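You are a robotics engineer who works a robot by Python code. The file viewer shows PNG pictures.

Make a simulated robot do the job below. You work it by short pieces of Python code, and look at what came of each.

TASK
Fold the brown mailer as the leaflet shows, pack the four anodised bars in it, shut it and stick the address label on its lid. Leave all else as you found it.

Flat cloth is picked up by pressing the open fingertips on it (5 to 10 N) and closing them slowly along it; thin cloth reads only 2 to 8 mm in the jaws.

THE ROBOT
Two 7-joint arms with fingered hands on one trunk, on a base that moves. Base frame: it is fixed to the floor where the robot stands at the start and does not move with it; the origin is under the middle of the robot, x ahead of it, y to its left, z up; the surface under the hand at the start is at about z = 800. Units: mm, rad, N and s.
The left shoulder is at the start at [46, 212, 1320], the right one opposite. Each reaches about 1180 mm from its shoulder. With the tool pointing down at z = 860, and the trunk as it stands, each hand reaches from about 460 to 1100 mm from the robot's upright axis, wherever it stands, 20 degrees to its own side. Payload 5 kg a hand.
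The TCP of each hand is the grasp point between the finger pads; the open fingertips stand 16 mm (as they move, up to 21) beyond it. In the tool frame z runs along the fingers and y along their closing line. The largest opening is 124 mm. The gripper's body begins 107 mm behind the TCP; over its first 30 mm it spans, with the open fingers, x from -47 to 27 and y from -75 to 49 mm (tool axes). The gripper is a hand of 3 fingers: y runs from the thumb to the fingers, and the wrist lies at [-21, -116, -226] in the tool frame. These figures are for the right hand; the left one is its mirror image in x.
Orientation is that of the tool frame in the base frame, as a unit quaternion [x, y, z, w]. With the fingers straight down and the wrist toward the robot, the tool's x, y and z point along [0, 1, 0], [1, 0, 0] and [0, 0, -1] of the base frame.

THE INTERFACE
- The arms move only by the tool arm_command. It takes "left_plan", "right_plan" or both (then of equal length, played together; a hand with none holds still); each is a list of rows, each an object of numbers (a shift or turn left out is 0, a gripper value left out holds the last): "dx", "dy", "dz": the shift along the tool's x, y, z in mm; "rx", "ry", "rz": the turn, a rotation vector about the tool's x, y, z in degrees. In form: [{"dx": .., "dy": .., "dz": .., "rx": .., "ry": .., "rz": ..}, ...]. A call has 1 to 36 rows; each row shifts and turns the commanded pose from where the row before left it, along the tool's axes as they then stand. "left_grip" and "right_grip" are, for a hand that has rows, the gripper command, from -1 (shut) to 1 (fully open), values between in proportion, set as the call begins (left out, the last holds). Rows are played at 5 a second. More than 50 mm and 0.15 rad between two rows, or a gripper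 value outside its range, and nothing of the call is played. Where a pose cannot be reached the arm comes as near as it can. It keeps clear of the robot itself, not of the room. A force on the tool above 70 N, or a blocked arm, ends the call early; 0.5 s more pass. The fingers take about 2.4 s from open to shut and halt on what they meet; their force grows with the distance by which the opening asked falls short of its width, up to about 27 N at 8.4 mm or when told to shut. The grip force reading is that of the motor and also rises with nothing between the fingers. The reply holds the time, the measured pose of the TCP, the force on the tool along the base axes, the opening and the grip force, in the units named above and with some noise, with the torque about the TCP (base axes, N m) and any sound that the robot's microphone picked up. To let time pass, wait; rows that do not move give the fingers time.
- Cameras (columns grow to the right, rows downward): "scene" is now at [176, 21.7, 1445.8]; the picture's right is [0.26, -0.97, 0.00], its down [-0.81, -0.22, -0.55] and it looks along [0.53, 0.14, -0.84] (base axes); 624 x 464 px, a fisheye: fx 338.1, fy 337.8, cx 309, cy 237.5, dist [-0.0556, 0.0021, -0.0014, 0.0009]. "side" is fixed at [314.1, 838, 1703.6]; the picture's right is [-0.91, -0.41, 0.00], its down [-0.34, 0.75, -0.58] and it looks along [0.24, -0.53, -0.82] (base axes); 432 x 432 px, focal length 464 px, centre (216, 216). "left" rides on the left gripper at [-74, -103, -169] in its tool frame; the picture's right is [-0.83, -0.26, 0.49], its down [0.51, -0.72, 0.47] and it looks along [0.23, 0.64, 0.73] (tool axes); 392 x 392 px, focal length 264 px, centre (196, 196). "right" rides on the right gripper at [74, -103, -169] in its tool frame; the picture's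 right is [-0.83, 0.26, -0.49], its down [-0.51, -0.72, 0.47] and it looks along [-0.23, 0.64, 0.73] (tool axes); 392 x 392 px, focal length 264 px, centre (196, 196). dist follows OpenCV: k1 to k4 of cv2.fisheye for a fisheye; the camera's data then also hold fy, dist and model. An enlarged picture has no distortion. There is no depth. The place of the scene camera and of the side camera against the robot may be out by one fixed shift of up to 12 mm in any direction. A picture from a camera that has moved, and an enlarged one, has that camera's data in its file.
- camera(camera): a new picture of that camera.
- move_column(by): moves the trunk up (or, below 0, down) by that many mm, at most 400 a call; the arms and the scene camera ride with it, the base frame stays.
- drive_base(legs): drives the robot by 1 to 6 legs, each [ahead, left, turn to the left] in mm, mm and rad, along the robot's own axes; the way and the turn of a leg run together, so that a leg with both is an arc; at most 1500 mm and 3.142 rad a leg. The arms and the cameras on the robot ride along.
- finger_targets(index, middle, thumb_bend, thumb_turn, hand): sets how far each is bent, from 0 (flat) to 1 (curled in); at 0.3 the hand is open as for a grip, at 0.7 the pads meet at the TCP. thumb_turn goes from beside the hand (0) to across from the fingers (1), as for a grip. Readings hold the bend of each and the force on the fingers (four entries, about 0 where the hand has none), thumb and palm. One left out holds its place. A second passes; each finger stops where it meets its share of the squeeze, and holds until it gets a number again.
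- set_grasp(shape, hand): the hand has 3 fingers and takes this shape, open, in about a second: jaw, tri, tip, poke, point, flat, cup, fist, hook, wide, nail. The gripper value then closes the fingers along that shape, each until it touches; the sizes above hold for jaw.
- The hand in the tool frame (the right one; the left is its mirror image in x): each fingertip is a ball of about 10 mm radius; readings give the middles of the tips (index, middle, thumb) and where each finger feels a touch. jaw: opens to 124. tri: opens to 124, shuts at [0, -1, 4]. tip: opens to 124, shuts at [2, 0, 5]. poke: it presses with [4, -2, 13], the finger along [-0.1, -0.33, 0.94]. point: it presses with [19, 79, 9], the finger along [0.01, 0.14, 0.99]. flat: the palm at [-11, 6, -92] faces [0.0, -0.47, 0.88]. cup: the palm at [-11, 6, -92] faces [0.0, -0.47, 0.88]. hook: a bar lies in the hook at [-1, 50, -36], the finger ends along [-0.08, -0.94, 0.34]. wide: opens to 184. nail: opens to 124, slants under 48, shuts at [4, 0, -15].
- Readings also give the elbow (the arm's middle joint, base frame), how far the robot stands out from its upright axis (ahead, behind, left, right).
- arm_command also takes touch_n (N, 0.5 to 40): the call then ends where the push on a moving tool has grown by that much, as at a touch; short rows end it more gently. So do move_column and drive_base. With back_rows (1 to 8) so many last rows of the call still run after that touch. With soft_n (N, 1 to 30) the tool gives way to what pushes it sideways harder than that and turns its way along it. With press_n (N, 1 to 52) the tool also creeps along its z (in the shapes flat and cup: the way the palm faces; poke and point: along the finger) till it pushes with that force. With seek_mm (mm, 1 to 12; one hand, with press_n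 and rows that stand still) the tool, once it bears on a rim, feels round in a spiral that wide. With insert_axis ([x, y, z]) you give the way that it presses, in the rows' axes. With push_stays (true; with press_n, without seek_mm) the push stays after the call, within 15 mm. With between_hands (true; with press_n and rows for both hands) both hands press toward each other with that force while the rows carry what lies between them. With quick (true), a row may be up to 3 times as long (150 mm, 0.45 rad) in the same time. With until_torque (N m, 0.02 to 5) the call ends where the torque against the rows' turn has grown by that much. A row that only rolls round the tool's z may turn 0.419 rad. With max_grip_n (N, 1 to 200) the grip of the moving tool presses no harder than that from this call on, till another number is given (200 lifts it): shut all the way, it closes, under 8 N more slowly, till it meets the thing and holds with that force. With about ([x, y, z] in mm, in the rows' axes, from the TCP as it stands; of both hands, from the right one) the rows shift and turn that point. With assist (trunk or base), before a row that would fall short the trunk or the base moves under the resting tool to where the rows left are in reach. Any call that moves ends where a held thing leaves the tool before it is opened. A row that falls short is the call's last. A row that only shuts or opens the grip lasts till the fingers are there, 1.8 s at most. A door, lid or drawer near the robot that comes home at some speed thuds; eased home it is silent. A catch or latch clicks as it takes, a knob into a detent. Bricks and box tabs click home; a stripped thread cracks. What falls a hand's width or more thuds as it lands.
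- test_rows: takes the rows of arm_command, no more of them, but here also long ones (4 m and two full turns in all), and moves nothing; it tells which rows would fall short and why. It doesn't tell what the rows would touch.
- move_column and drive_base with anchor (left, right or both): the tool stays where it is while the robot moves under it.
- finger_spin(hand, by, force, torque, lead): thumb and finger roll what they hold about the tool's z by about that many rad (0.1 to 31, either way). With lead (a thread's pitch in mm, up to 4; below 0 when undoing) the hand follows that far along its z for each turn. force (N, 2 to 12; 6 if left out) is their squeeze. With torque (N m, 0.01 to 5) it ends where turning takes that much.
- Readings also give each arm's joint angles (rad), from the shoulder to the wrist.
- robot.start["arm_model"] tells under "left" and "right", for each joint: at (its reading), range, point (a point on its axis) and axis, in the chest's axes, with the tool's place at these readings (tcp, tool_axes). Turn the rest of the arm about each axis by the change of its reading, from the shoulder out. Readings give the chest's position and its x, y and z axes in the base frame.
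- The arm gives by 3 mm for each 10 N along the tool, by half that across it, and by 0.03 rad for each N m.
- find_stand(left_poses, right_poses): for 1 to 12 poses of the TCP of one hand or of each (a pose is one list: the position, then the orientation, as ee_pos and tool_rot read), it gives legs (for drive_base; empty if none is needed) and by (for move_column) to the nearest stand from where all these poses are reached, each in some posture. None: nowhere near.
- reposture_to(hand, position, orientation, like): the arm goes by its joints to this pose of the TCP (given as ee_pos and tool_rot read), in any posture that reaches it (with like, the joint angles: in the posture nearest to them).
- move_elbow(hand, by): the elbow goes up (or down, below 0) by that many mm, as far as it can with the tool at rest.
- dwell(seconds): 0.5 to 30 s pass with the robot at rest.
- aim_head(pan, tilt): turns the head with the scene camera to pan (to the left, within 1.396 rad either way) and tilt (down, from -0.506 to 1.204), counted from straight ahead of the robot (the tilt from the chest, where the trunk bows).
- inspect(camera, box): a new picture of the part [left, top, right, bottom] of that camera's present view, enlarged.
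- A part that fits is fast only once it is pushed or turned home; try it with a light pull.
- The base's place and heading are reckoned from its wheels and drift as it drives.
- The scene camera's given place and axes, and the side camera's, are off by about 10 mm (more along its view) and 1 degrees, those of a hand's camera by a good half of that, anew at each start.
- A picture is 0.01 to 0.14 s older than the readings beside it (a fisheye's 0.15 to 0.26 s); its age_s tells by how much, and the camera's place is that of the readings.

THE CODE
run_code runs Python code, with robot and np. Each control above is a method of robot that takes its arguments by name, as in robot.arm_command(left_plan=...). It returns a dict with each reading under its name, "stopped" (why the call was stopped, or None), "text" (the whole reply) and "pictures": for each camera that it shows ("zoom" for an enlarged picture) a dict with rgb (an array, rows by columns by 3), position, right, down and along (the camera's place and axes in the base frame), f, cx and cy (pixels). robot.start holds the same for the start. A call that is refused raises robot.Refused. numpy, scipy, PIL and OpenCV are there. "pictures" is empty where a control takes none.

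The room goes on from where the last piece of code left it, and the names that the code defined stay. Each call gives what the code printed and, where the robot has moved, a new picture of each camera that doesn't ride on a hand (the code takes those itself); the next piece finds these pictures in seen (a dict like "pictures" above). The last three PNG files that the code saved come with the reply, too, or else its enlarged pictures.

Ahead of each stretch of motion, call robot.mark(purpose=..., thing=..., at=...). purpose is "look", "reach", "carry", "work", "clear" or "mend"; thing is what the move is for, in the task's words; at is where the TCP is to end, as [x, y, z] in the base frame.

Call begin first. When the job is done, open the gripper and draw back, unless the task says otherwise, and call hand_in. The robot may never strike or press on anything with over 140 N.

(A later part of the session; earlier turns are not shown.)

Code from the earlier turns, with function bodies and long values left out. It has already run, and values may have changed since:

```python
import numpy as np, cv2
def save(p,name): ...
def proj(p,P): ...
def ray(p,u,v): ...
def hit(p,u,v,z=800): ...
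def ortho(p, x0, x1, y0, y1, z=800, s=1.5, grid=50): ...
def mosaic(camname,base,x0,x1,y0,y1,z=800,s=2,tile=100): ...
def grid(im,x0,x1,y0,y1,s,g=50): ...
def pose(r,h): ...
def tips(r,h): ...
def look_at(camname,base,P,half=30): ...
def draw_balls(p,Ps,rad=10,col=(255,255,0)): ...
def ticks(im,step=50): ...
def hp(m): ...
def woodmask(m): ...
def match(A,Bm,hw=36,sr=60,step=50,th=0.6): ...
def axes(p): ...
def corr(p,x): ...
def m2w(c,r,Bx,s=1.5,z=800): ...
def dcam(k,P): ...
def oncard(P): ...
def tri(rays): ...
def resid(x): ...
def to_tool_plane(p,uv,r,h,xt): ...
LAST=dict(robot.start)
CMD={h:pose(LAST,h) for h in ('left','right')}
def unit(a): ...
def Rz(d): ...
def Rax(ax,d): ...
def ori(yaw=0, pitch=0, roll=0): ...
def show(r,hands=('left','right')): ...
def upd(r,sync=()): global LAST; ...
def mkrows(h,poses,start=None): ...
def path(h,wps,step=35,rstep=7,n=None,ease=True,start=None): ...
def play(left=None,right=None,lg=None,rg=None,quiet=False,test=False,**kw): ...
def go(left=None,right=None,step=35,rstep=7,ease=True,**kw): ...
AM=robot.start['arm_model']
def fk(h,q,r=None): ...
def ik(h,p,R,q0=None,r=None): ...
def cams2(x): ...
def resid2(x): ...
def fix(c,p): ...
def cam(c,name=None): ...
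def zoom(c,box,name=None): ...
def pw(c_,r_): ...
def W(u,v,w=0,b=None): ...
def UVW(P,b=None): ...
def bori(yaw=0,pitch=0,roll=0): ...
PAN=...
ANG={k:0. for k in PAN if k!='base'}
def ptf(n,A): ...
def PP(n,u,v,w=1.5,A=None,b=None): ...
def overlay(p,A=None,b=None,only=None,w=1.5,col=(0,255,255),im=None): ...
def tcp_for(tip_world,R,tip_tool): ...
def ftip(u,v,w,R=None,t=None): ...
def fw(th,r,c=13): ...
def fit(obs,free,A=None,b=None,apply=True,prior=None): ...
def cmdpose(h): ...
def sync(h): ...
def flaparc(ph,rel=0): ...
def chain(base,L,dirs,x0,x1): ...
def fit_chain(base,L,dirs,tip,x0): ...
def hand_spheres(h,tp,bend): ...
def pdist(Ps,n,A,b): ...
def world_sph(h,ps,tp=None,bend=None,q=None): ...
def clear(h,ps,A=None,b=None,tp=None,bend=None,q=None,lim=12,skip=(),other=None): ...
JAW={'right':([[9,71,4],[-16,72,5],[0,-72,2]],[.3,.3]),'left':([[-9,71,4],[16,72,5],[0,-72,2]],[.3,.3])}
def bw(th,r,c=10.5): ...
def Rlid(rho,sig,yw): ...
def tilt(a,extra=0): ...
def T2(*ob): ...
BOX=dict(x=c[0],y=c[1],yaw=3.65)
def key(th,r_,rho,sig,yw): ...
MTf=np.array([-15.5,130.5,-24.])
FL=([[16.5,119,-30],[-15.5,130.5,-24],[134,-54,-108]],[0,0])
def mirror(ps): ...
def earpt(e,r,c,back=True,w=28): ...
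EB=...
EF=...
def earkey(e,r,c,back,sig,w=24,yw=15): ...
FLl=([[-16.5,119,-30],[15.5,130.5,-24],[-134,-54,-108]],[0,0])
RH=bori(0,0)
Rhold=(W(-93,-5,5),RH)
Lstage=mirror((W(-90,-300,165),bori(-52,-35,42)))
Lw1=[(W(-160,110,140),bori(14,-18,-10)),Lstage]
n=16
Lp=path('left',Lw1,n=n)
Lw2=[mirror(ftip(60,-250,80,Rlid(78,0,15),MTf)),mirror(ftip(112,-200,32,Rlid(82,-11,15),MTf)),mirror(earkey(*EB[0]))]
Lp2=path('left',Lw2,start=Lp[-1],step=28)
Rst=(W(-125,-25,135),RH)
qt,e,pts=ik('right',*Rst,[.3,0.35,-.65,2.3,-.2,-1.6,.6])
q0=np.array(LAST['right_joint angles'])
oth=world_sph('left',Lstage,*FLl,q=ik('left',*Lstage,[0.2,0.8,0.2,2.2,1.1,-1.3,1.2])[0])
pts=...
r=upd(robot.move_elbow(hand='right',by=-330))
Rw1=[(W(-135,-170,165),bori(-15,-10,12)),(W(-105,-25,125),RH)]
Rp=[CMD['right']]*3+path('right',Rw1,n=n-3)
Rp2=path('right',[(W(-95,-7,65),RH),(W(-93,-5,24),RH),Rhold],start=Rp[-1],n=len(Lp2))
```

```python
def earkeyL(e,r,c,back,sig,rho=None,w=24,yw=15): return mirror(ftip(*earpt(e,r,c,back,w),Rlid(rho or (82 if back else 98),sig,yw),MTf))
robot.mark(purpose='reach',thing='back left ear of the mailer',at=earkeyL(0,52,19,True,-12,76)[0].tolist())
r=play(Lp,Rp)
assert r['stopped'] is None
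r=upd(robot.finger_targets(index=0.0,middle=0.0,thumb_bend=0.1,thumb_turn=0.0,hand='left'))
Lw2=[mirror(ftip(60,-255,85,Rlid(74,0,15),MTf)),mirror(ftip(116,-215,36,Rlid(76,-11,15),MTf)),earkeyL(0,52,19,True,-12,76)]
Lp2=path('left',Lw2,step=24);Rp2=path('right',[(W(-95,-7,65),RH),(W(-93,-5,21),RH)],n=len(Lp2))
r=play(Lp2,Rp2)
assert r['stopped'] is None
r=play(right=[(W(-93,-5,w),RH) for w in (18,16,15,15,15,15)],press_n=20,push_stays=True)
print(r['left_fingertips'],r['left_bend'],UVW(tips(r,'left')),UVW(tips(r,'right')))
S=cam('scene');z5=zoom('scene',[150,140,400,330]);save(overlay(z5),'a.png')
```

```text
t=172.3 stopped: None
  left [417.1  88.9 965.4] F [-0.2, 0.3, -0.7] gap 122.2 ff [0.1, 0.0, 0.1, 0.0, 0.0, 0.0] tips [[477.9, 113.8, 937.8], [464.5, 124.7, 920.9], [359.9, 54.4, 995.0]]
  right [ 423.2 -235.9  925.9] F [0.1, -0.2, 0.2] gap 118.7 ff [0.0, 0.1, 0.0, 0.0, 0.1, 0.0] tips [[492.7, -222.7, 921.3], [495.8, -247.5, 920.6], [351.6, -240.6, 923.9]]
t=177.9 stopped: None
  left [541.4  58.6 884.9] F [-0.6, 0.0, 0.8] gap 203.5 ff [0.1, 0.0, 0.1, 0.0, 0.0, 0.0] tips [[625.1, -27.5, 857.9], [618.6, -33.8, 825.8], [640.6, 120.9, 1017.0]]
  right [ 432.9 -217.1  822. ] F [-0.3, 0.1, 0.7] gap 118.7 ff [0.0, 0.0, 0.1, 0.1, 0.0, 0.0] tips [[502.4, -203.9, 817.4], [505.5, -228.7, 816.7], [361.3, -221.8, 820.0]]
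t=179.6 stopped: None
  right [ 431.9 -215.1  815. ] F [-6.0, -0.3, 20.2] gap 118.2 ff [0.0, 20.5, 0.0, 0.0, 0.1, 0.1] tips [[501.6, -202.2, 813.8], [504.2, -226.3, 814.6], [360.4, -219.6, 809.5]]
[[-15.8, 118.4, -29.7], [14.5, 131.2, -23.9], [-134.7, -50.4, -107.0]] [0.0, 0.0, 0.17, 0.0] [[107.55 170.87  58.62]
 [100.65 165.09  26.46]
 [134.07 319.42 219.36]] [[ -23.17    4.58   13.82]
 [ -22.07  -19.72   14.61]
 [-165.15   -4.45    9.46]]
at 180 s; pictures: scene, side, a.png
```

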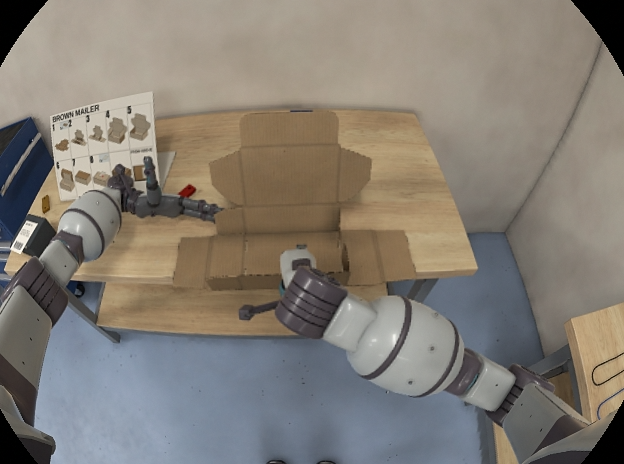

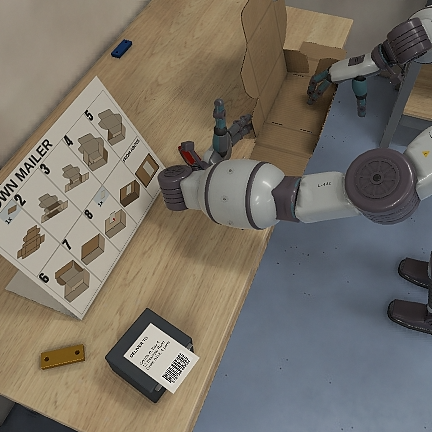

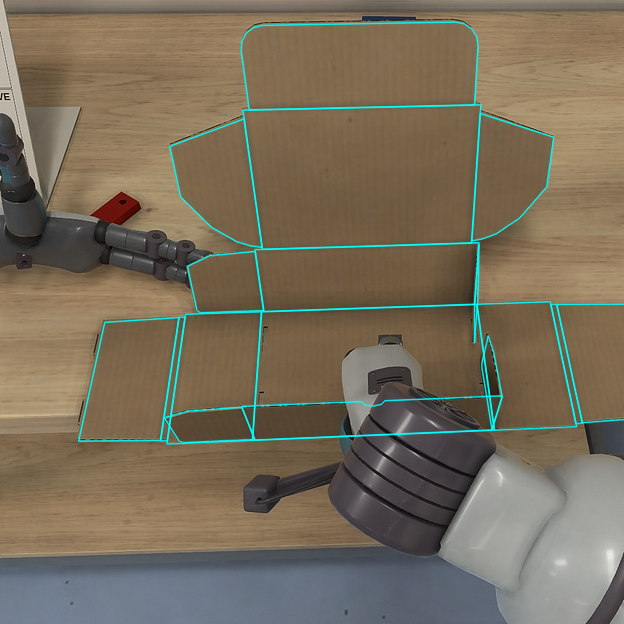

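```python
ks=[(20,52,11,True,-10),(45,52,11,True,-6),(70,52,11.5,True,0),(95,52,12,True,4),(116,52,12,True,8),(132,52,11.5,True,10)]
robot.mark(purpose='work',thing='back left ear of the mailer',at=earkeyL(*ks[-1],w=28)[0].tolist())
r=play(left=path('left',[earkeyL(*k,w=28) for k in ks],step=11,rstep=4)+[earkeyL(*ks[-1],w=28)])
print(r['left_fingertips'],UVW(tips(r,'left'))[1],earpt(132,52,11.5))
S=cam('scene');z5=zoom('scene',[195,180,305,290]);save(ticks(z5['rgb']),'a.png')
```

```text
t=184.6 stopped: None
  left [445.2 -62.8 875.6] F [-1.3, 1.8, 0.8] gap 205.2 ff [0.0, 1.1, 0.1, 0.0, 0.1, 0.0] tips [[558.4, -110.9, 863.0], [561.2, -116.9, 836.8], [490.5, 17.2, 1029.9]]
[[-16.6, 118.7, -30.4], [6.5, 131.3, -24.6], [-134.6, -51.9, -107.1]] [41.34 86.13 36.85] (np.float64(38.94455589063207), np.float64(-88.7513739623294), 28)
at 185 s; pictures: scene, side, a.png
```

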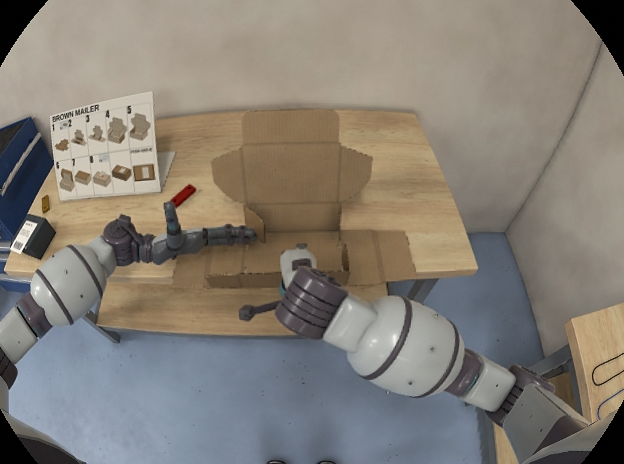

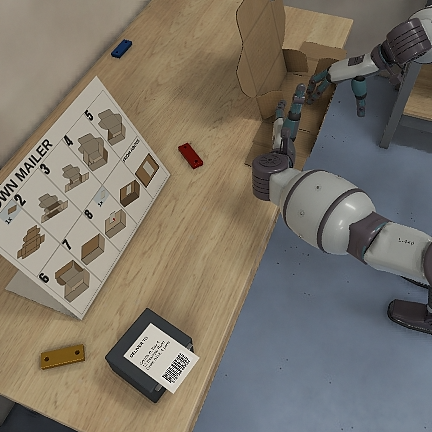

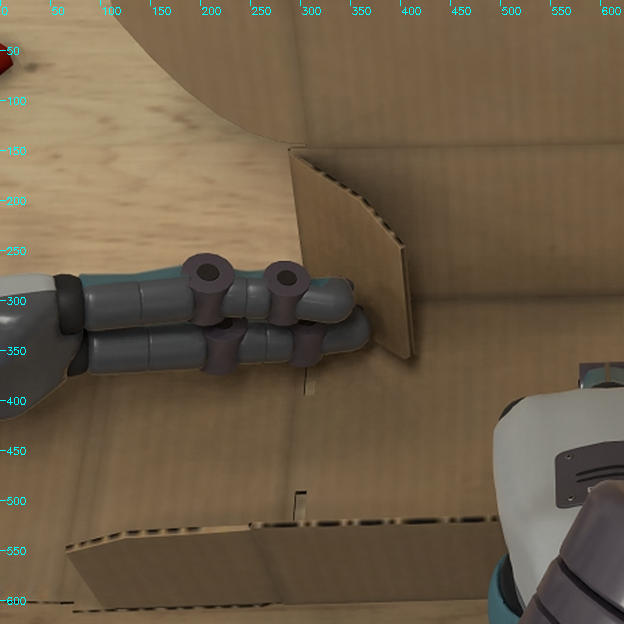

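```python
fit([(z5,'back',(157,115,1.5),(290,149)),(z5,'earBL',(139.3,186,1.5),(404,247)),(z5,'earBL',(82.5,186,1.5),(411,357)),(z5,'front',(-156.5,115,1.5),(250,525)),(z5,'earFL',(-139.3,186,1.5),(67,548))],['back','earBL','front'],A=dict(ANG,earBL=133))
assert ANG['earBL']>130
ANG['earBL']=95
def Lt(u,v,w,rho,sig,yw=15): return mirror(ftip(u,-v,w,Rlid(rho,sig,yw),MTf))
wp=[earkeyL(110,52,12,True,8,w=28),earkeyL(86,52,14,True,6,w=28),Lt(10,172,28,88,8),Lt(-25,205,27,92,9),Lt(-75,209,26,96,11),Lt(-101,193,24,98,12),earkeyL(*EF[0])]
Lp=path('left',wp,step=20,rstep=5)
print([clear('left',p_,None,None,*FLl,lim=4) for p_ in Lp[4:]])
ks=[(20,52,12,False,12),(45,52,12,False,10),(70,52,12,False,5),(95,52,12,False,0),(116,52,11,False,-4),(136,52,10.5,False,-6)]
Lq=path('left',[earkeyL(*k) for k in ks],step=11,rstep=4,start=Lp[-1])+[earkeyL(*ks[-1])]
t=play(left=Lp+Lq,test=True);assert 'fall short' not in t['text']
robot.mark(purpose='reach',thing='front left ear of the mailer',at=Lp[-1][0].tolist())
r=play(left=Lp);assert r['stopped'] is None
robot.mark(purpose='work',thing='front left ear of the mailer',at=Lq[-1][0].tolist())
r=play(left=Lq);print(r['left_fingertips'],UVW(tips(r,'left'))[1])
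S=cam('scene');z5=zoom('scene',[195,190,305,300]);save(ticks(z5['rgb']),'a.png')
```

```text
{'back': 69.5, 'earBL': 135.9, 'front': 88.2} res mm [2.4 1.  0.5 1.3 1.7]
[[], [], [], [], [], [], [], [], [], [], []]
every row is in reach
left fingertips at the last pose, as now bent (base frame): [[479.0, -118.0, 857.0], [498.0, -120.0, 817.0], [415.0, 25.0, 1013.0]]
t=188.7 stopped: None
  left [295.2   2.2 835.9] F [0.7, 0.0, -0.9] gap 205.6 ff [0.0, 0.0, 0.0, 0.0, 0.1, 0.0] tips [[409.0, -41.8, 855.7], [419.4, -45.3, 822.9], [291.2, 79.7, 997.9]]
t=192.0 stopped: None
  left [382.4 -41.7 849.5] F [1.6, 1.3, 0.4] gap 206.0 ff [1.4, 0.1, 0.1, 0.0, 0.0, 0.0] tips [[476.7, -117.9, 857.3], [494.0, -122.2, 832.5], [414.5, 27.4, 1012.9]]
[[-16.1, 117.2, -27.6], [8.6, 134.7, -31.6], [-134.3, -52.2, -108.4]] [-26.1   84.83  32.48]
at 192 s; pictures: scene, side, a.png
```

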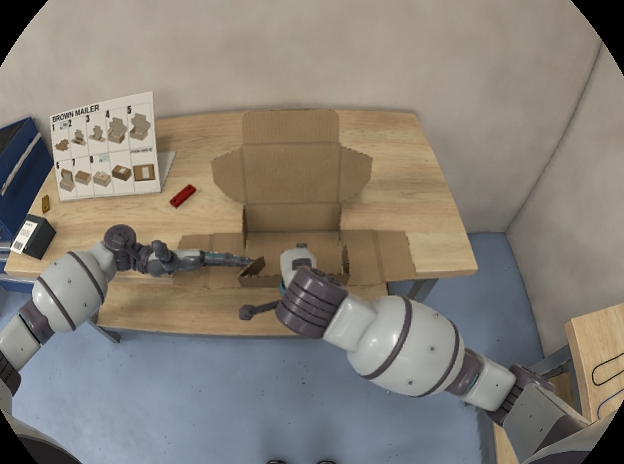

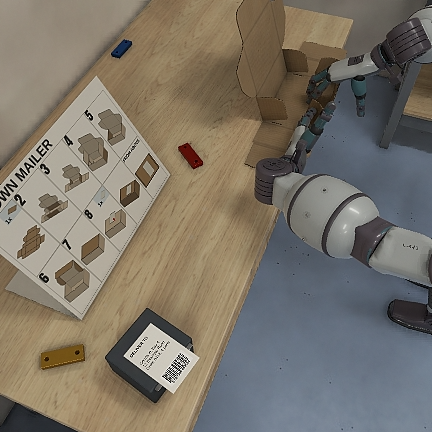

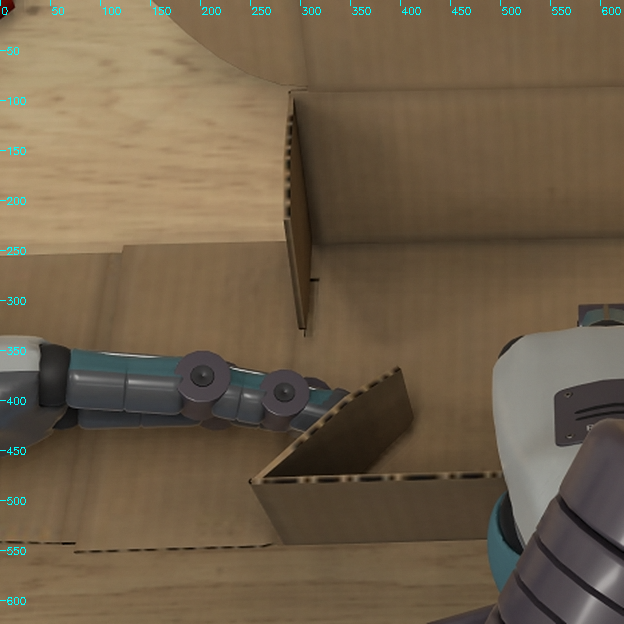

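```python
fit([(z5,'back',(157,115,1.5),(290,92)),(z5,'earBL',(139.3,186,1.5),(287,220)),(z5,'earBL',(82.5,186,1.5),(302,328)),(z5,'front',(-156.5,115,1.5),(250,482)),(z5,'earFL',(-139.3,186,1.5),(400,368)),(z5,'earFL',(-82.5,186,1.5),(413,418)),(z5,'outL',(77.4,199,3),(123,246)),(z5,'outL',(-77.4,199,3),(75,550))],['x','y','back','earBL','front','earFL'],A=dict(ANG,earFL=133))
```

```text
{'x': 531.7, 'y': -205.5, 'back': 73.1, 'earBL': 93.6, 'front': 78.9, 'earFL': 135.7} res mm [1.1 0.2 0.2 1.9 0.4 0.5 0.6 1.4]
at 192 s; pictures: none, as the robot has not moved
```

```python
ANG['earFL']=94
wp=[earkeyL(110,52,12,False,-3),earkeyL(86,52,15,False,0),Lt(10,146,30,92,0),Lt(85,146,34,88,-6),Lt(122,135,38,88,-10),Lt(122,100,40,90,-10)]
Lp=path('left',wp,step=20,rstep=5)
print([clear('left',p_,None,None,*FLl,lim=4) for p_ in Lp[3:]])
Lq=path('left',[Lt(86,98,40,90,-10)],step=8,start=Lp[-1]);Lq+=[Lq[-1]]
t=play(left=Lp+Lq,test=True);assert 'fall short' not in t['text']
robot.mark(purpose='reach',thing='back wall of the mailer',at=Lp[-1][0].tolist())
r=play(left=Lp);assert r['stopped'] is None
S=cam('scene');z5=zoom('scene',[170,170,310,300]);save(ticks(z5['rgb']),'a.png');z6=zoom('scene',[300,190,430,300]);save(ticks(z6['rgb']),'b.png')
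```

```text
[[], [], [], [], [], [], [], [], [], [], [], []]
every row is in reach
left fingertips at the last pose, as now bent (base frame): [[608.0, -98.0, 874.0], [614.0, -104.0, 841.0], [582.0, 50.0, 1036.0]]
t=195.8 stopped: None
  left [553.5  -9.1 880.9] F [-0.2, -0.6, 0.1] gap 206.4 ff [0.0, 0.0, 0.1, 0.0, 0.0, 0.0] tips [[645.6, -92.2, 873.8], [646.3, -97.4, 839.6], [616.7, 56.2, 1036.6]]
at 196 s; pictures: scene, side, a.png, b.png
```

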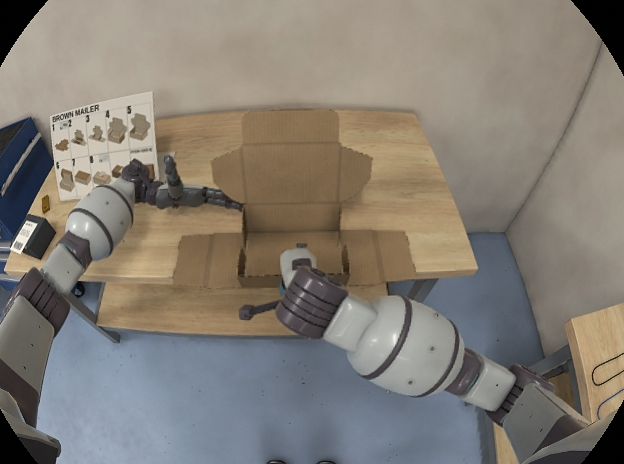

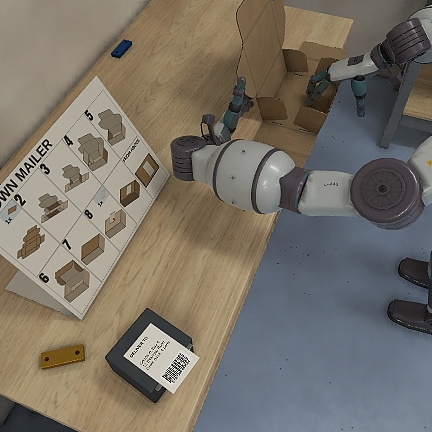

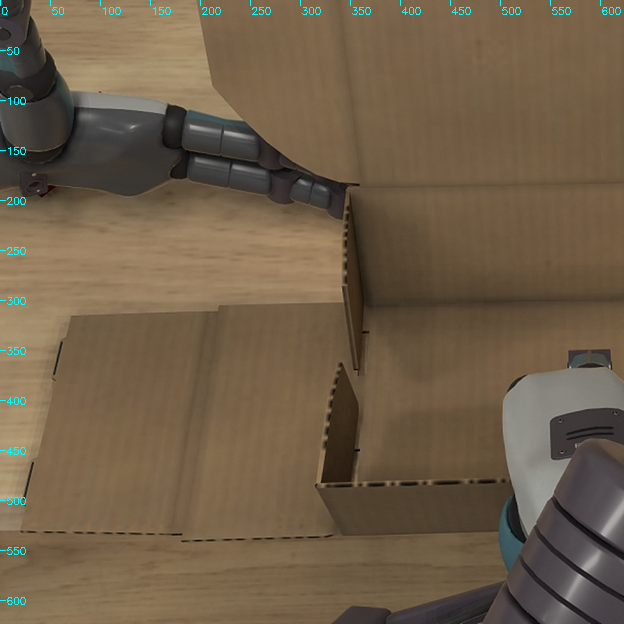

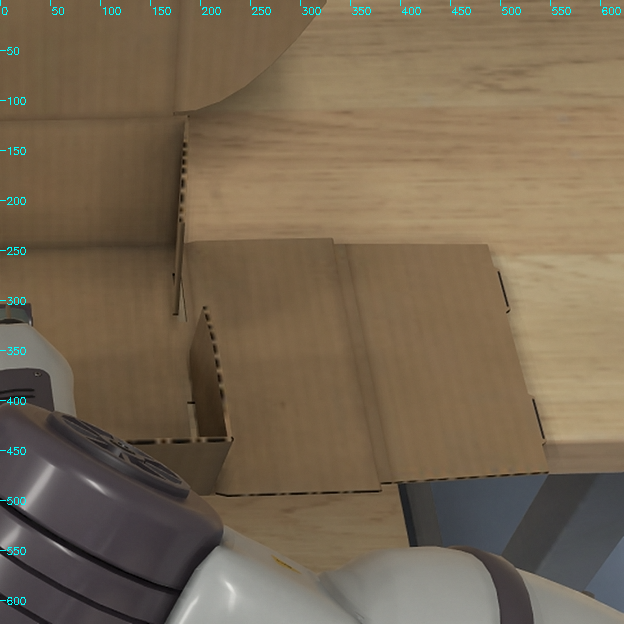

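```python
obs=[(z5,'outL',(77.4,199,3),(219,306)),(z5,'outL',(-77.4,199,3),(182,540)),(z5,'inL',(70.4,283.5,3),(71,316)),(z5,'inL',(-70.4,283.5,3),(21,531)),(z6,'outR',(77.4,-199,3),(333,239)),(z6,'outR',(-77.4,-199,3),(381,490)),(z6,'inR',(70.4,-283.5,3),(487,245)),(z6,'inR',(-70.4,-283.5,3),(548,471)),
(z5,'back',(157,115,1.5),(347,187)),(z6,'back',(157,-115,1.5),(188,116)),(z5,'front',(-156.5,115,1.5),(317,486)),(z6,'front',(-156.5,-115,1.5),(232,439)),(z5,'earBL',(82.5,186,1.5),(356,369)),(z5,'earFL',(-139.3,186,1.5),(341,364)),(z6,'earBR',(82.5,-186,1.5),(175,314)),(z6,'earFR',(-139.3,-186,1.5),(205,308))]
fit(obs,['x','y','yaw','back','front','earBL','earFL','earBR','earFR']);du=Rz(BOX['yaw'])@np.array([1.,0,0]);dv=Rz(BOX['yaw'])@np.array([0,1.,0])
print(UVW(tips(LAST,'left')),UVW(tips(LAST,'right')))
Lq=path('left',[Lt(85.5,98,40,90,-10)],step=8);Lq+=[Lq[-1]]
robot.mark(purpose='work',thing='back wall of the mailer',at=Lq[-1][0].tolist())
r=play(left=Lq);print(UVW(tips(r,'left')))
S=cam('scene');z5=zoom('scene',[170,170,310,300]);save(ticks(z5['rgb']),'a.png')
```

```text
{'x': 528.9, 'y': -204.8, 'yaw': 2.5, 'back': 72.0, 'front': 80.3, 'earBL': 93.9, 'earFL': 94.5, 'earBR': 98.8, 'earFR': 92.8} res mm [0.7 0.5 1.1 0.5 0.6 0.3 0.2 0.4 0.3 0.1 0.5 0.3 0.1 0.9 0.1 0.9]
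[[121.54 107.34  73.76]
 [122.06 102.12  39.6 ]
 [ 99.25 256.85 236.65]] [[ -23.37    4.01   13.43]
 [ -21.42  -19.87   13.02]
 [-165.16   -7.32    8.45]]
t=197.9 stopped: None
  left [519.4 -14.5 880. ] F [1.2, -1.1, -0.4] gap 207.4 ff [0.1, 0.7, 0.0, 0.0, 0.1, 0.0] tips [[614.7, -98.8, 873.8], [611.2, -104.4, 839.9], [582.7, 51.2, 1035.5]]
[[ 90.38 102.13  73.83]
 [ 86.63  96.65  39.91]
 [ 65.09 253.37 235.53]]
at 198 s; pictures: scene, side, a.png
```

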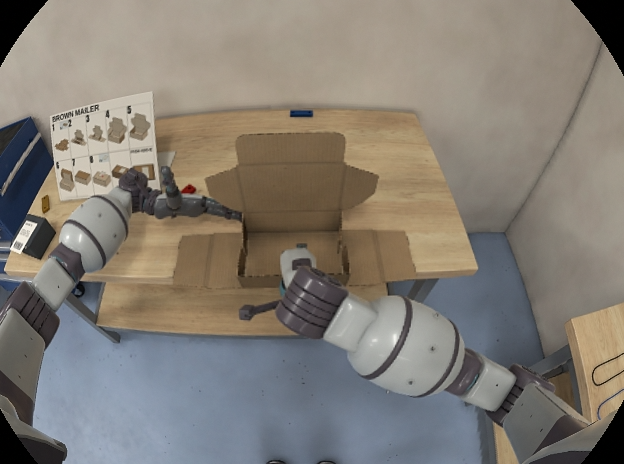

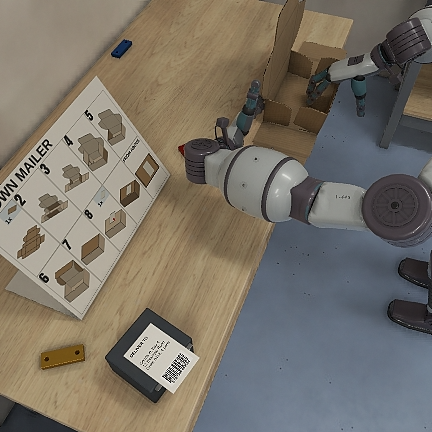

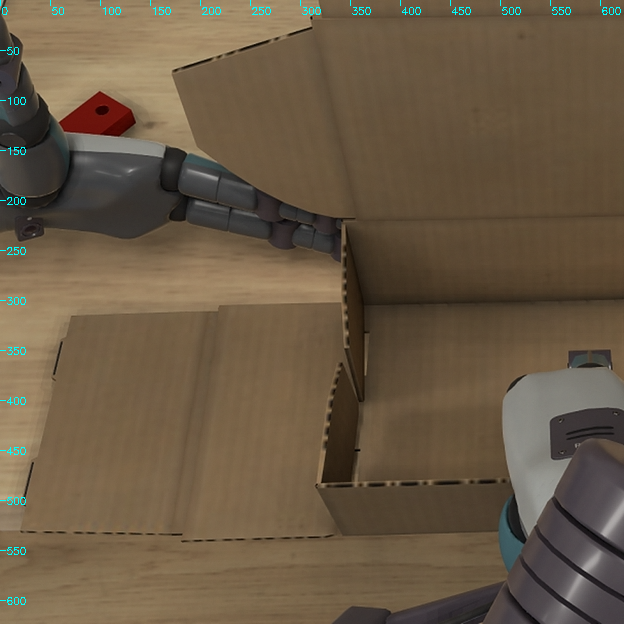

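```python
ANG['back']=87
wp=[Lt(96,125,36,90,-8),Lt(70,146,33,90,-5),Lt(-70,146,35,90,5),Lt(-111,132,40,90,10),Lt(-110,98,42,90,10)]
Lp=path('left',wp,step=24,rstep=5)
print([clear('left',p_,None,None,*FLl,lim=4,other=world_sph('right',pose(LAST,'right'),q=LAST['right_joint angles'])) for p_ in Lp[1:]])
Lq=path('left',[Lt(-88.5,98,42,90,10)],step=7,start=Lp[-1]);Lq+=[Lq[-1]]
t=play(left=Lp+Lq,test=True);assert 'fall short' not in t['text']
robot.mark(purpose='work',thing='front wall of the mailer',at=Lq[-1][0].tolist())
r=play(left=Lp+Lq);print(UVW(tips(r,'left')))
S=cam('scene');z5=zoom('scene',[170,170,310,300]);save(ticks(z5['rgb']),'a.png')
```

```text
[[], [], [], [], [], [], [], [], [], [], [], [], [], []]
every row is in reach
left fingertips at the last pose, as now bent (base frame): [[435.0, -107.0, 877.0], [436.0, -111.0, 842.0], [342.0, 21.0, 1033.0]]
t=202.6 stopped: None
  left [317.  -57.2 873.7] F [-1.1, -0.4, -0.1] gap 207.0 ff [0.0, 0.2, 0.1, 0.0, 0.0, 0.0] tips [[430.3, -106.7, 876.5], [435.8, -110.6, 842.5], [341.7, 23.1, 1033.2]]
[[ -94.13  102.35   76.47]
 [ -88.89   98.28   42.47]
 [-176.93  236.    233.25]]
at 203 s; pictures: scene, side, a.png
```

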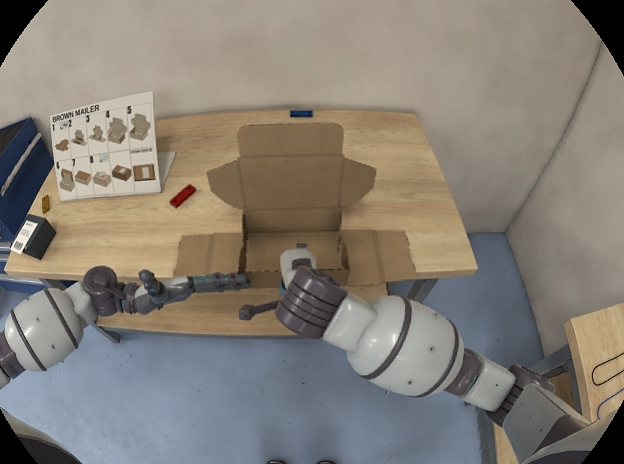

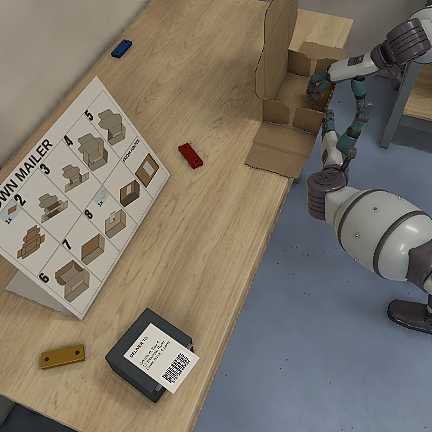

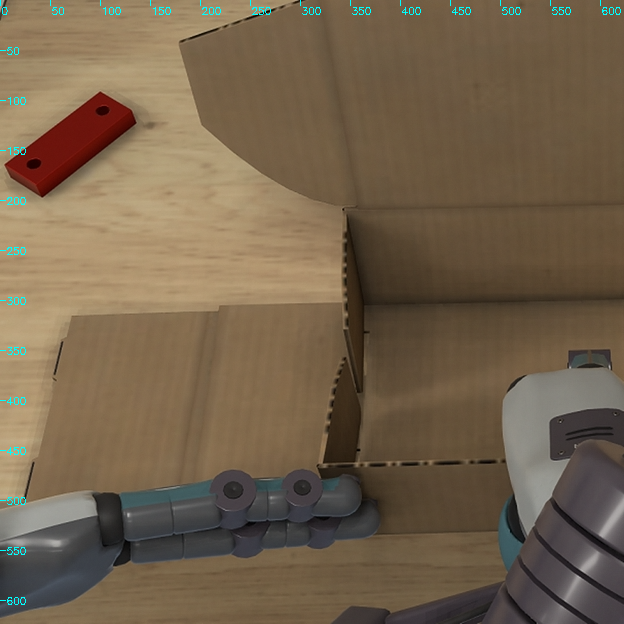

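```python
import inspect as _i
ps=cam('scene'); pd=cam('side')
save(ps['rgb'],'a.png'); save(pd['rgb'],'b.png')
print(LAST.keys())
```

```text
dict_keys(['stopped', 'text', 'time_s', 'left_ee_pos', 'left_tool_rot', 'left_contact_force', 'left_ft_torque', 'left_finger_gap', 'left_gripper_force', 'left_shape', 'left_bend', 'left_finger forces', 'left_fingertips', 'left_joint angles', 'left_elbow', 'right_ee_pos', 'right_tool_rot', 'right_contact_force', 'right_still pressing with', 'right_ft_torque', 'right_finger_gap', 'right_gripper_force', 'right_shape', 'right_bend', 'right_finger forces', 'right_fingertips', 'right_touch', 'right_joint angles', 'right_elbow', "left joints allow a turn about the tool's z of", 'trunk travel left (down, up)', 'robot x, y, heading', 'stands out', 'chest position', 'chest axes', 'head pan, tilt', 'pictures'])
at 203 s; pictures: a.png, b.png
```

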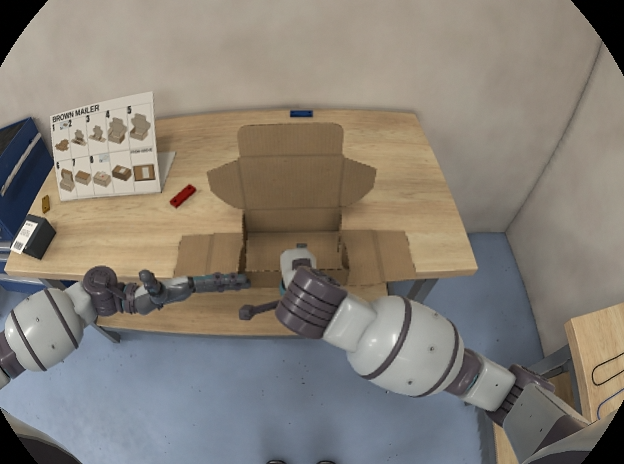

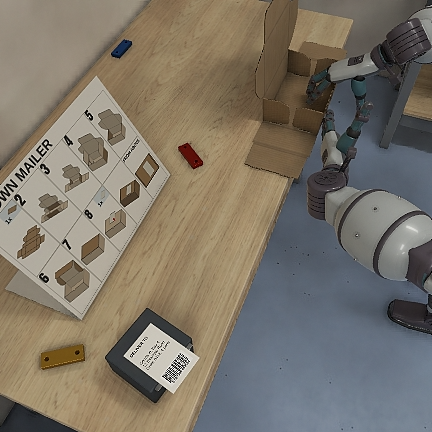

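```python
z1=zoom('scene',[170,110,430,330]); z2=zoom('side',[220,0,400,180]); z3=zoom('scene',[45,85,185,205])
save(overlay(z1),'a.png'); save(overlay(z2),'b.png'); save(z3,'c.png')
print(z1['rgb'].shape)
print(LAST['text'])
```

```text
(624, 624, 3)
time_s: 202.6
left_ee_pos: [317.0, -57.2, 873.7]
left_tool_rot: [0.666, 0.394, -0.59, 0.231]
left_contact_force: [-1.1, -0.4, -0.1]
left_ft_torque: [0.0, 0.0, -0.01]
left_finger_gap: 207.0
left_gripper_force: 0.1
left_shape: fingers
left_bend: [0.0, 0.0, 0.11, 0.0]
left_finger forces: [0.0, 0.2, 0.1, 0.0, 0.0, 0.0]
left_fingertips: [[-15.9, 118.8, -30.7], [16.0, 130.7, -24.3], [-134.3, -52.2, -108.4]]
left_joint angles: [0.412, 1.103, -0.691, 1.878, 2.417, -0.915, -0.237]
left_elbow: [14.1, 401.6, 1086.7]
right_ee_pos: [436.1, -216.2, 812.3]
right_tool_rot: [0.687, 0.726, 0.018, 0.02]
right_contact_force: [-0.4, -0.4, 19.2]
right_still pressing with: 20
right_ft_torque: [-0.17, -1.5, -0.08]
right_finger_gap: 118.1
right_gripper_force: 0.0
right_shape: jaw
right_bend: [0.3, 0.3, 0.33, 0.97]
right_finger forces: [0.0, 19.7, 0.0, 0.0, 0.0, 0.0]
right_fingertips: [[9.0, 70.2, 4.6], [-15.3, 72.2, 4.1], [-0.4, -71.8, 2.0]]
right_touch: [-, [-12.0, 75.7, 15.4], -]
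right_joint angles: [0.689, 0.489, -1.019, 2.183, -0.035, -1.571, 1.042]
right_elbow: [137.0, -635.1, 917.5]
left joints allow a turn about the tool's z of: [1.396, -3.491]
trunk travel left (down, up): [-505.0, 58.0]
robot x, y, heading: [-84.0, -225.4, 0.004]
stands out: [610.0, 260.0, 722.0, 498.0]
chest position: [-53.6, -226.3, 1326.1]
chest axes: [[0.948, -0.0007, -0.3182], [0.0007, 1.0, 0.0001], [0.3182, -0.0003, 0.948]]
head pan, tilt: [0.002, 0.949]
at 203 s; pictures: a.png, b.png, c.png
```

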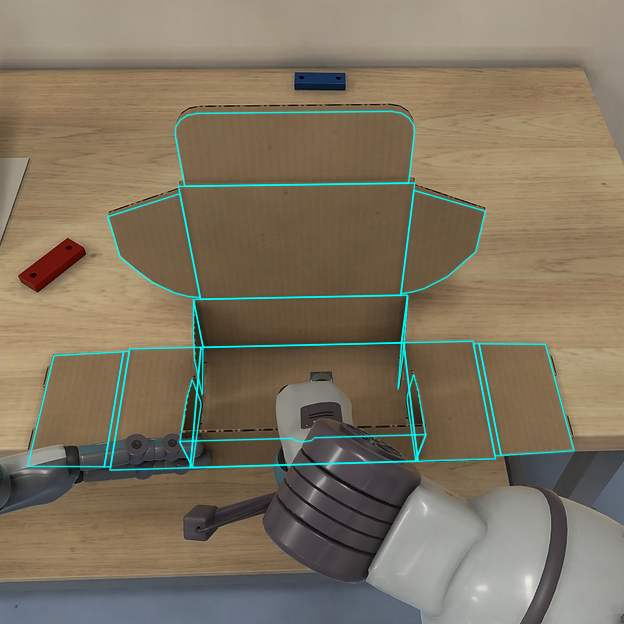

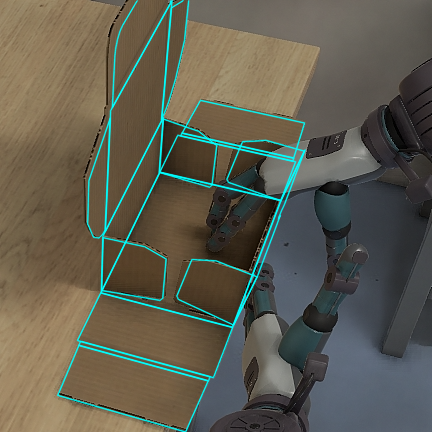

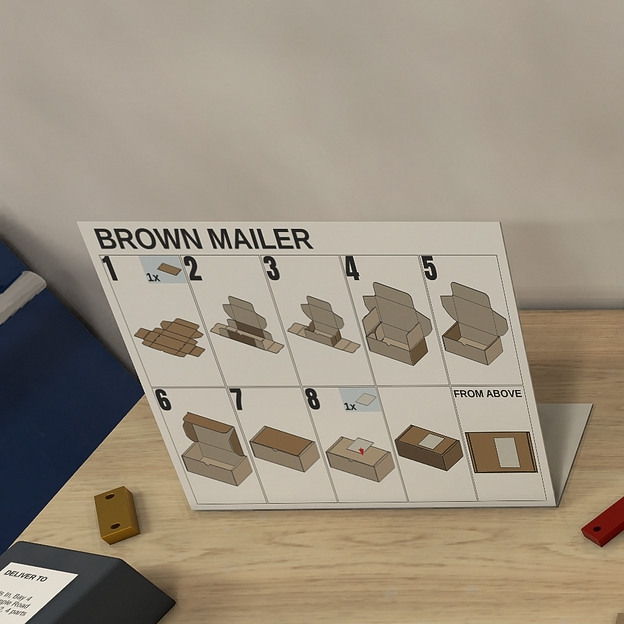

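```python
for n in PAN: print(n, PAN[n])
A_,b_=fit([(z5,'back',(157,115,1.5),(344,209)),(z5,'front',(-156.5,115,1.5),(319,466))],['back','front'],apply=False)
z1=zoom('scene',[225,200,365,300]); 
save(z1,'a.png'); save(overlay(z1,A_),'b.png')
```

```text
base (None, None, None, [(-77.3, -117.5), (77.3, -117.5), (77.3, 117.5), (-77.3, 117.5)])
front ('base', (-77.3, 0), (0, 1, 0), [(-77.3, -115), (-77.3, 115), (-156.5, 115), (-156.5, 10.5), (-149, 7.4), (-146, 0), (-149, -7.4), (-156.5, -10.5), (-156.5, -115)])
back ('base', (77.3, 0), (0, -1, 0), [(77.3, -115), (157, -115), (157, 115), (77.3, 115)])
lid ('back', (157, 0), (0, -1, 0), [(157, -107.4), (306.3, -107.4), (306.3, 107.4), (157, 107.4)])
tuck ('lid', (306.3, 0), (0, -1, 0), [(306.3, 101.7), (np.float64(359.3), np.float64(101.7)), (np.float64(367.3363520796669), np.float64(100.10147018273702)), (np.float64(374.1492424049175), np.float64(95.5492424049175)), (np.float64(378.701470182737), np.float64(88.73635207966689)), (np.float64(380.3), np.float64(80.7)), (np.float64(380.3), np.float64(-80.7)), (np.float64(378.701470182737), np.float64(-88.73635207966689)), (np.float64(374.1492424049175), np.float64(-95.5492424049175)), (np.float64(367.3363520796669), np.float64(-100.10147018273702)), (np.float64(359.3), np.float64(-101.7)), (306.3, -101.7)])
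earFL ('front', (0, 115), (1, 0, 0), [(-78.8, 115), (-78.8, 183), (-82.5, 186), (-139.3, 186), (-151.5, 161.4), (-154.8, 115)])
earBL ('back', (0, 115), (1, 0, 0), [(78.8, 115), (78.8, 183), (82.5, 186), (139.3, 186), (151.5, 161.4), (154.8, 115)])
flapL ('lid', (0, 107.4), (1, 0, 0), [(159.5, 107.4), (162, 119), (167.8, 132), (185.7, 153.8), (221.5, 177.7), (274, 178), (298, 107.4)])
outL ('base', (0, 117.5), (1, 0, 0), [(-77.4, 117.5), (77.4, 117.5), (77.4, 199), (-77.4, 199)])
spL ('outL', (0, 199), (1, 0, 0), [(-73.6, 199), (73.6, 199), (73.6, 205.5), (-73.6, 205.5)])
inL ('spL', (0, 205.5), (1, 0, 0), [(-73.4, 205.5), (73.4, 205.5), (70.4, 283.5), (-70.4, 283.5)])
earFR ('front', (0, -115), (-1, 0, 0), [(-78.8, -115), (-78.8, -183), (-82.5, -186), (-139.3, -186), (-151.5, -161.4), (-154.8, -115)])
earBR ('back', (0, -115), (-1, 0, 0), [(78.8, -115), (78.8, -183), (82.5, -186), (139.3, -186), (151.5, -161.4), (154.8, -115)])
flapR ('lid', (0, -107.4), (-1, 0, 0), [(159.5, -107.4), (162, -119), (167.8, -132), (185.7, -153.8), (221.5, -177.7), (274, -178), (298, -107.4)])
outR ('base', (0, -117.5), (-1, 0, 0), [(-77.4, -117.5), (77.4, -117.5), (77.4, -199), (-77.4, -199)])
spR ('outR', (0, -199), (-1, 0, 0), [(-73.6, -199), (73.6, -199), (73.6, -205.5), (-73.6, -205.5)])
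inR ('spR', (0, -205.5), (-1, 0, 0), [(-73.4, -205.5), (73.4, -205.5), (70.4, -283.5), (-70.4, -283.5)])
{'back': 86.0, 'front': 87.5} res mm [0.3 0.7]
at 203 s; pictures: a.png, b.png
```

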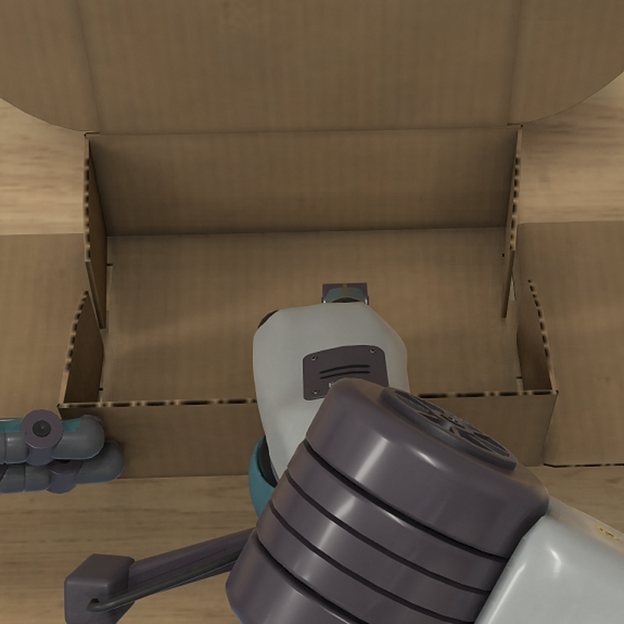

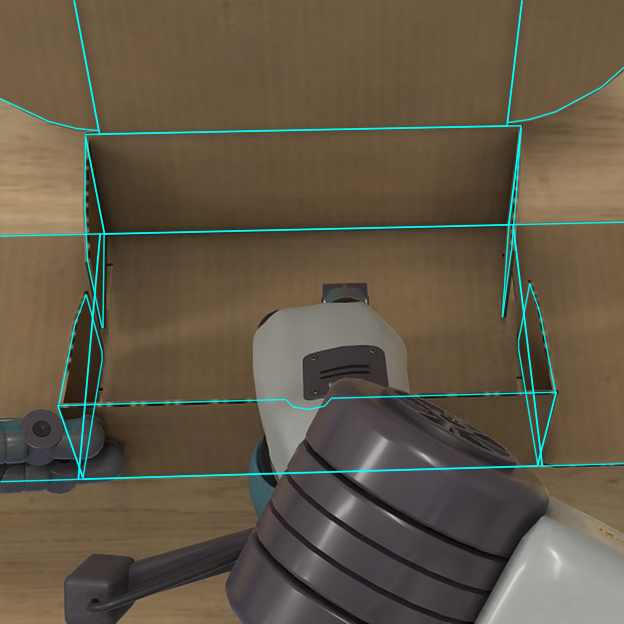

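```python
ANG.update(A_)
print(JAW, FL, MTf)
print(AM['left']['range'])
```

```text
{'right': ([[9, 71, 4], [-16, 72, 5], [0, -72, 2]], [0.3, 0.3]), 'left': ([[-9, 71, 4], [16, 72, 5], [0, -72, 2]], [0.3, 0.3])} ([[16.5, 119, -30], [-15.5, 130.5, -24], [134, -54, -108]], [0, 0]) [-15.5 130.5 -24. ]
[[-1.15192, 2.96706], [-0.40143, 2.56563], [-2.56563, 2.56563], [0.03491, 2.51327], [-2.86234, 2.86234], [-2.00713, 2.00713], [-3.00197, 3.00197]]
at 203 s; pictures: none, as the robot has not moved
```

```python
def jawtips(h,gap):
    # tips and bend for a jaw gap
    y=(gap+20.5)/2; f=(gap)/124.
    m=1 if h=='right' else -1
    b=np.interp(gap,[0,44,124],[.7,.56,.3])
    return [[9*m,y-.5,4.3],[-16*m,y,5],[0,-y,3]],[b,b]
def sidep(h,s,w,u,psi,pitch,gap,roll=0):
    y=(gap+20.5)/2
    R=bori(psi,pitch,roll); ps=(W(u,-(117.5+s),w)-R@np.array([-3.5,y,4.6]),R)
    return ps if h=='right' else mirror(ps)
def touch_angle(h,ps,gap,key,A0=None,rng=np.arange(120,-1,-1.),names=None):
    S='L' if h=='left' else 'R'
    tp,bd=jawtips(h,gap);sp=world_sph(h,ps,tp,bd);P=np.array([s[1] for s in sp]);r=np.array([s[2] for s in sp])
    A=dict(A0 or ANG)
    for a in rng:
        key(A,a)
        for n in names or ('out'+S,'sp'+S,'in'+S):
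            d=pdist(P,n,A,BOX)-r
            if d.min()<0:
                i=d.argmin();Rm,t=ptf(n,A);q=(UVW(P[i])-t)@Rm
                return a,n,sp[i][0],q.round(0).tolist()
    return None
def keyout(S):
    def k(A,a): A['out'+S]=a
    return k
h='left';q=np.array(LAST['left_joint angles'])
oth=world_sph('right',pose(LAST,'right'),q=np.array(LAST['right_joint angles']))
for p0 in (55,75,90):
  print('pitch0',p0)
  for th in (-8,0,15,30,45,60,75,90):
    t=np.radians(th);r_=66
    s=r_*np.cos(t)+11*np.sin(t);w=1.5+r_*np.sin(t)-11*np.cos(t)
    f=max(th,0)/90
    ps=sidep(h,s,w,-62,35+20*f,p0+(55-p0)*f,124)
    q,e,_=ik(h,*ps,q0=q)
    print(th,touch_angle(h,ps,124,keyout('L')),round(e),q.round(1),clear(h,ps,tp=JAW[h][0],bend=JAW[h][1],q=q,skip=('outL','spL','inL'),other=oth))
```

```text
pitch0 55
-8 (np.float64(11.0), 'inL', 'middle1', [-81.0, 209.0, -6.0]) 0 [ 0.3  1.  -1.   1.8  1.   0.7 -0.3] ['table-middletip -4']
0 (np.float64(16.0), 'spL', 'middle1', [-73.0, 206.0, -10.0]) 0 [ 0.3  1.  -1.   1.8  1.   0.7 -0.3] ['table-middletip -4']
15 (np.float64(26.0), 'inL', 'middle1', [-71.0, 211.0, -10.0]) 0 [ 0.3  1.1 -1.   1.8  1.   0.7 -0.3] ['table-middletip -1']
30 (np.float64(36.0), 'spL', 'middle2', [-62.0, 206.0, -11.0]) 0 [ 0.4  1.1 -1.   1.8  0.9  0.7 -0.2] []
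45 (np.float64(50.0), 'outL', 'indextip', [-71.0, 177.0, -9.0]) 0 [ 0.4  1.2 -1.   1.9  0.9  0.7 -0.1] []
60 (np.float64(66.0), 'outL', 'indextip', [-72.0, 179.0, -9.0]) 0 [ 0.5  1.2 -1.1  1.9  0.8  0.7 -0. ] []
75 (np.float64(81.0), 'outL', 'indextip', [-72.0, 181.0, -9.0]) 0 [ 0.5  1.2 -1.1  1.9  0.7  0.6  0. ] []
90 (np.float64(95.0), 'outL', 'indextip', [-73.0, 183.0, -8.0]) 0 [ 0.6  1.2 -1.1  1.9  0.7  0.6  0.1] ['front-indextip -0', 'earFL-indextip -3']
pitch0 75
-8 (np.float64(4.0), 'outL', 'middle2', [-69.0, 200.0, -10.0]) 0 [ 0.4  0.8 -1.   1.5  0.8  1.1 -0.1] ['table-middletip -4']
0 (np.float64(10.0), 'outL', 'middle2', [-69.0, 202.0, -10.0]) 0 [ 0.4  0.9 -1.   1.5  0.8  1.1 -0.1] ['table-middletip -4']
15 (np.float64(22.0), 'spL', 'middle2', [-67.0, 205.0, -11.0]) 0 [ 0.4  0.9 -1.   1.6  0.8  1.  -0.1] ['table-middletip -1']
30 (np.float64(34.0), 'outL', 'indextip', [-71.0, 175.0, -9.0]) 0 [ 0.4  1.  -1.   1.7  0.8  1.  -0.1] []
45 (np.float64(50.0), 'outL', 'indextip', [-71.0, 177.0, -9.0]) 0 [ 0.4  1.1 -1.   1.7  0.8  0.9 -0. ] []
60 (np.float64(66.0), 'outL', 'indextip', [-72.0, 178.0, -9.0]) 0 [ 0.5  1.1 -1.1  1.8  0.7  0.8  0. ] []
75 (np.float64(81.0), 'outL', 'indextip', [-72.0, 181.0, -9.0]) 0 [ 0.5  1.1 -1.1  1.8  0.7  0.7  0.1] []
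90 (np.float64(95.0), 'outL', 'indextip', [-73.0, 183.0, -8.0]) 0 [ 0.6  1.2 -1.1  1.9  0.7  0.6  0.1] ['front-indextip -0', 'earFL-indextip -3']
pitch0 90
-8 (np.float64(1.0), 'spL', 'middle2', [-71.0, 202.0, -11.0]) 0 [ 0.4  0.7 -1.   1.2  0.7  1.4 -0. ] ['table-middletip -4']
0 (np.float64(7.0), 'spL', 'middle2', [-71.0, 204.0, -11.0]) 0 [ 0.4  0.7 -1.   1.2  0.7  1.4 -0. ] ['table-middletip -4']
15 (np.float64(19.0), 'spL', 'middle2', [-69.0, 206.0, -10.0]) 0 [ 0.4  0.8 -1.   1.4  0.7  1.3 -0. ] ['table-middletip -1']
30 (np.float64(34.0), 'outL', 'indextip', [-71.0, 175.0, -9.0]) 0 [ 0.4  0.9 -1.   1.5  0.7  1.2 -0. ] []
45 (np.float64(50.0), 'outL', 'indextip', [-71.0, 177.0, -9.0]) 0 [ 0.4  1.  -1.   1.6  0.7  1.   0. ] []
60 (np.float64(66.0), 'outL', 'indextip', [-72.0, 178.0, -9.0]) 0 [ 0.4  1.1 -1.1  1.7  0.7  0.9  0. ] []
75 (np.float64(81.0), 'outL', 'indextip', [-72.0, 181.0, -9.0]) 0 [ 0.5  1.1 -1.1  1.8  0.7  0.8  0.1] []
90 (np.float64(95.0), 'outL', 'indextip', [-73.0, 183.0, -8.0]) 0 [ 0.6  1.2 -1.1  1.9  0.6  0.6  0.1] ['front-indextip -0', 'earFL-indextip -3']
at 203 s; pictures: none, as the robot has not moved
```

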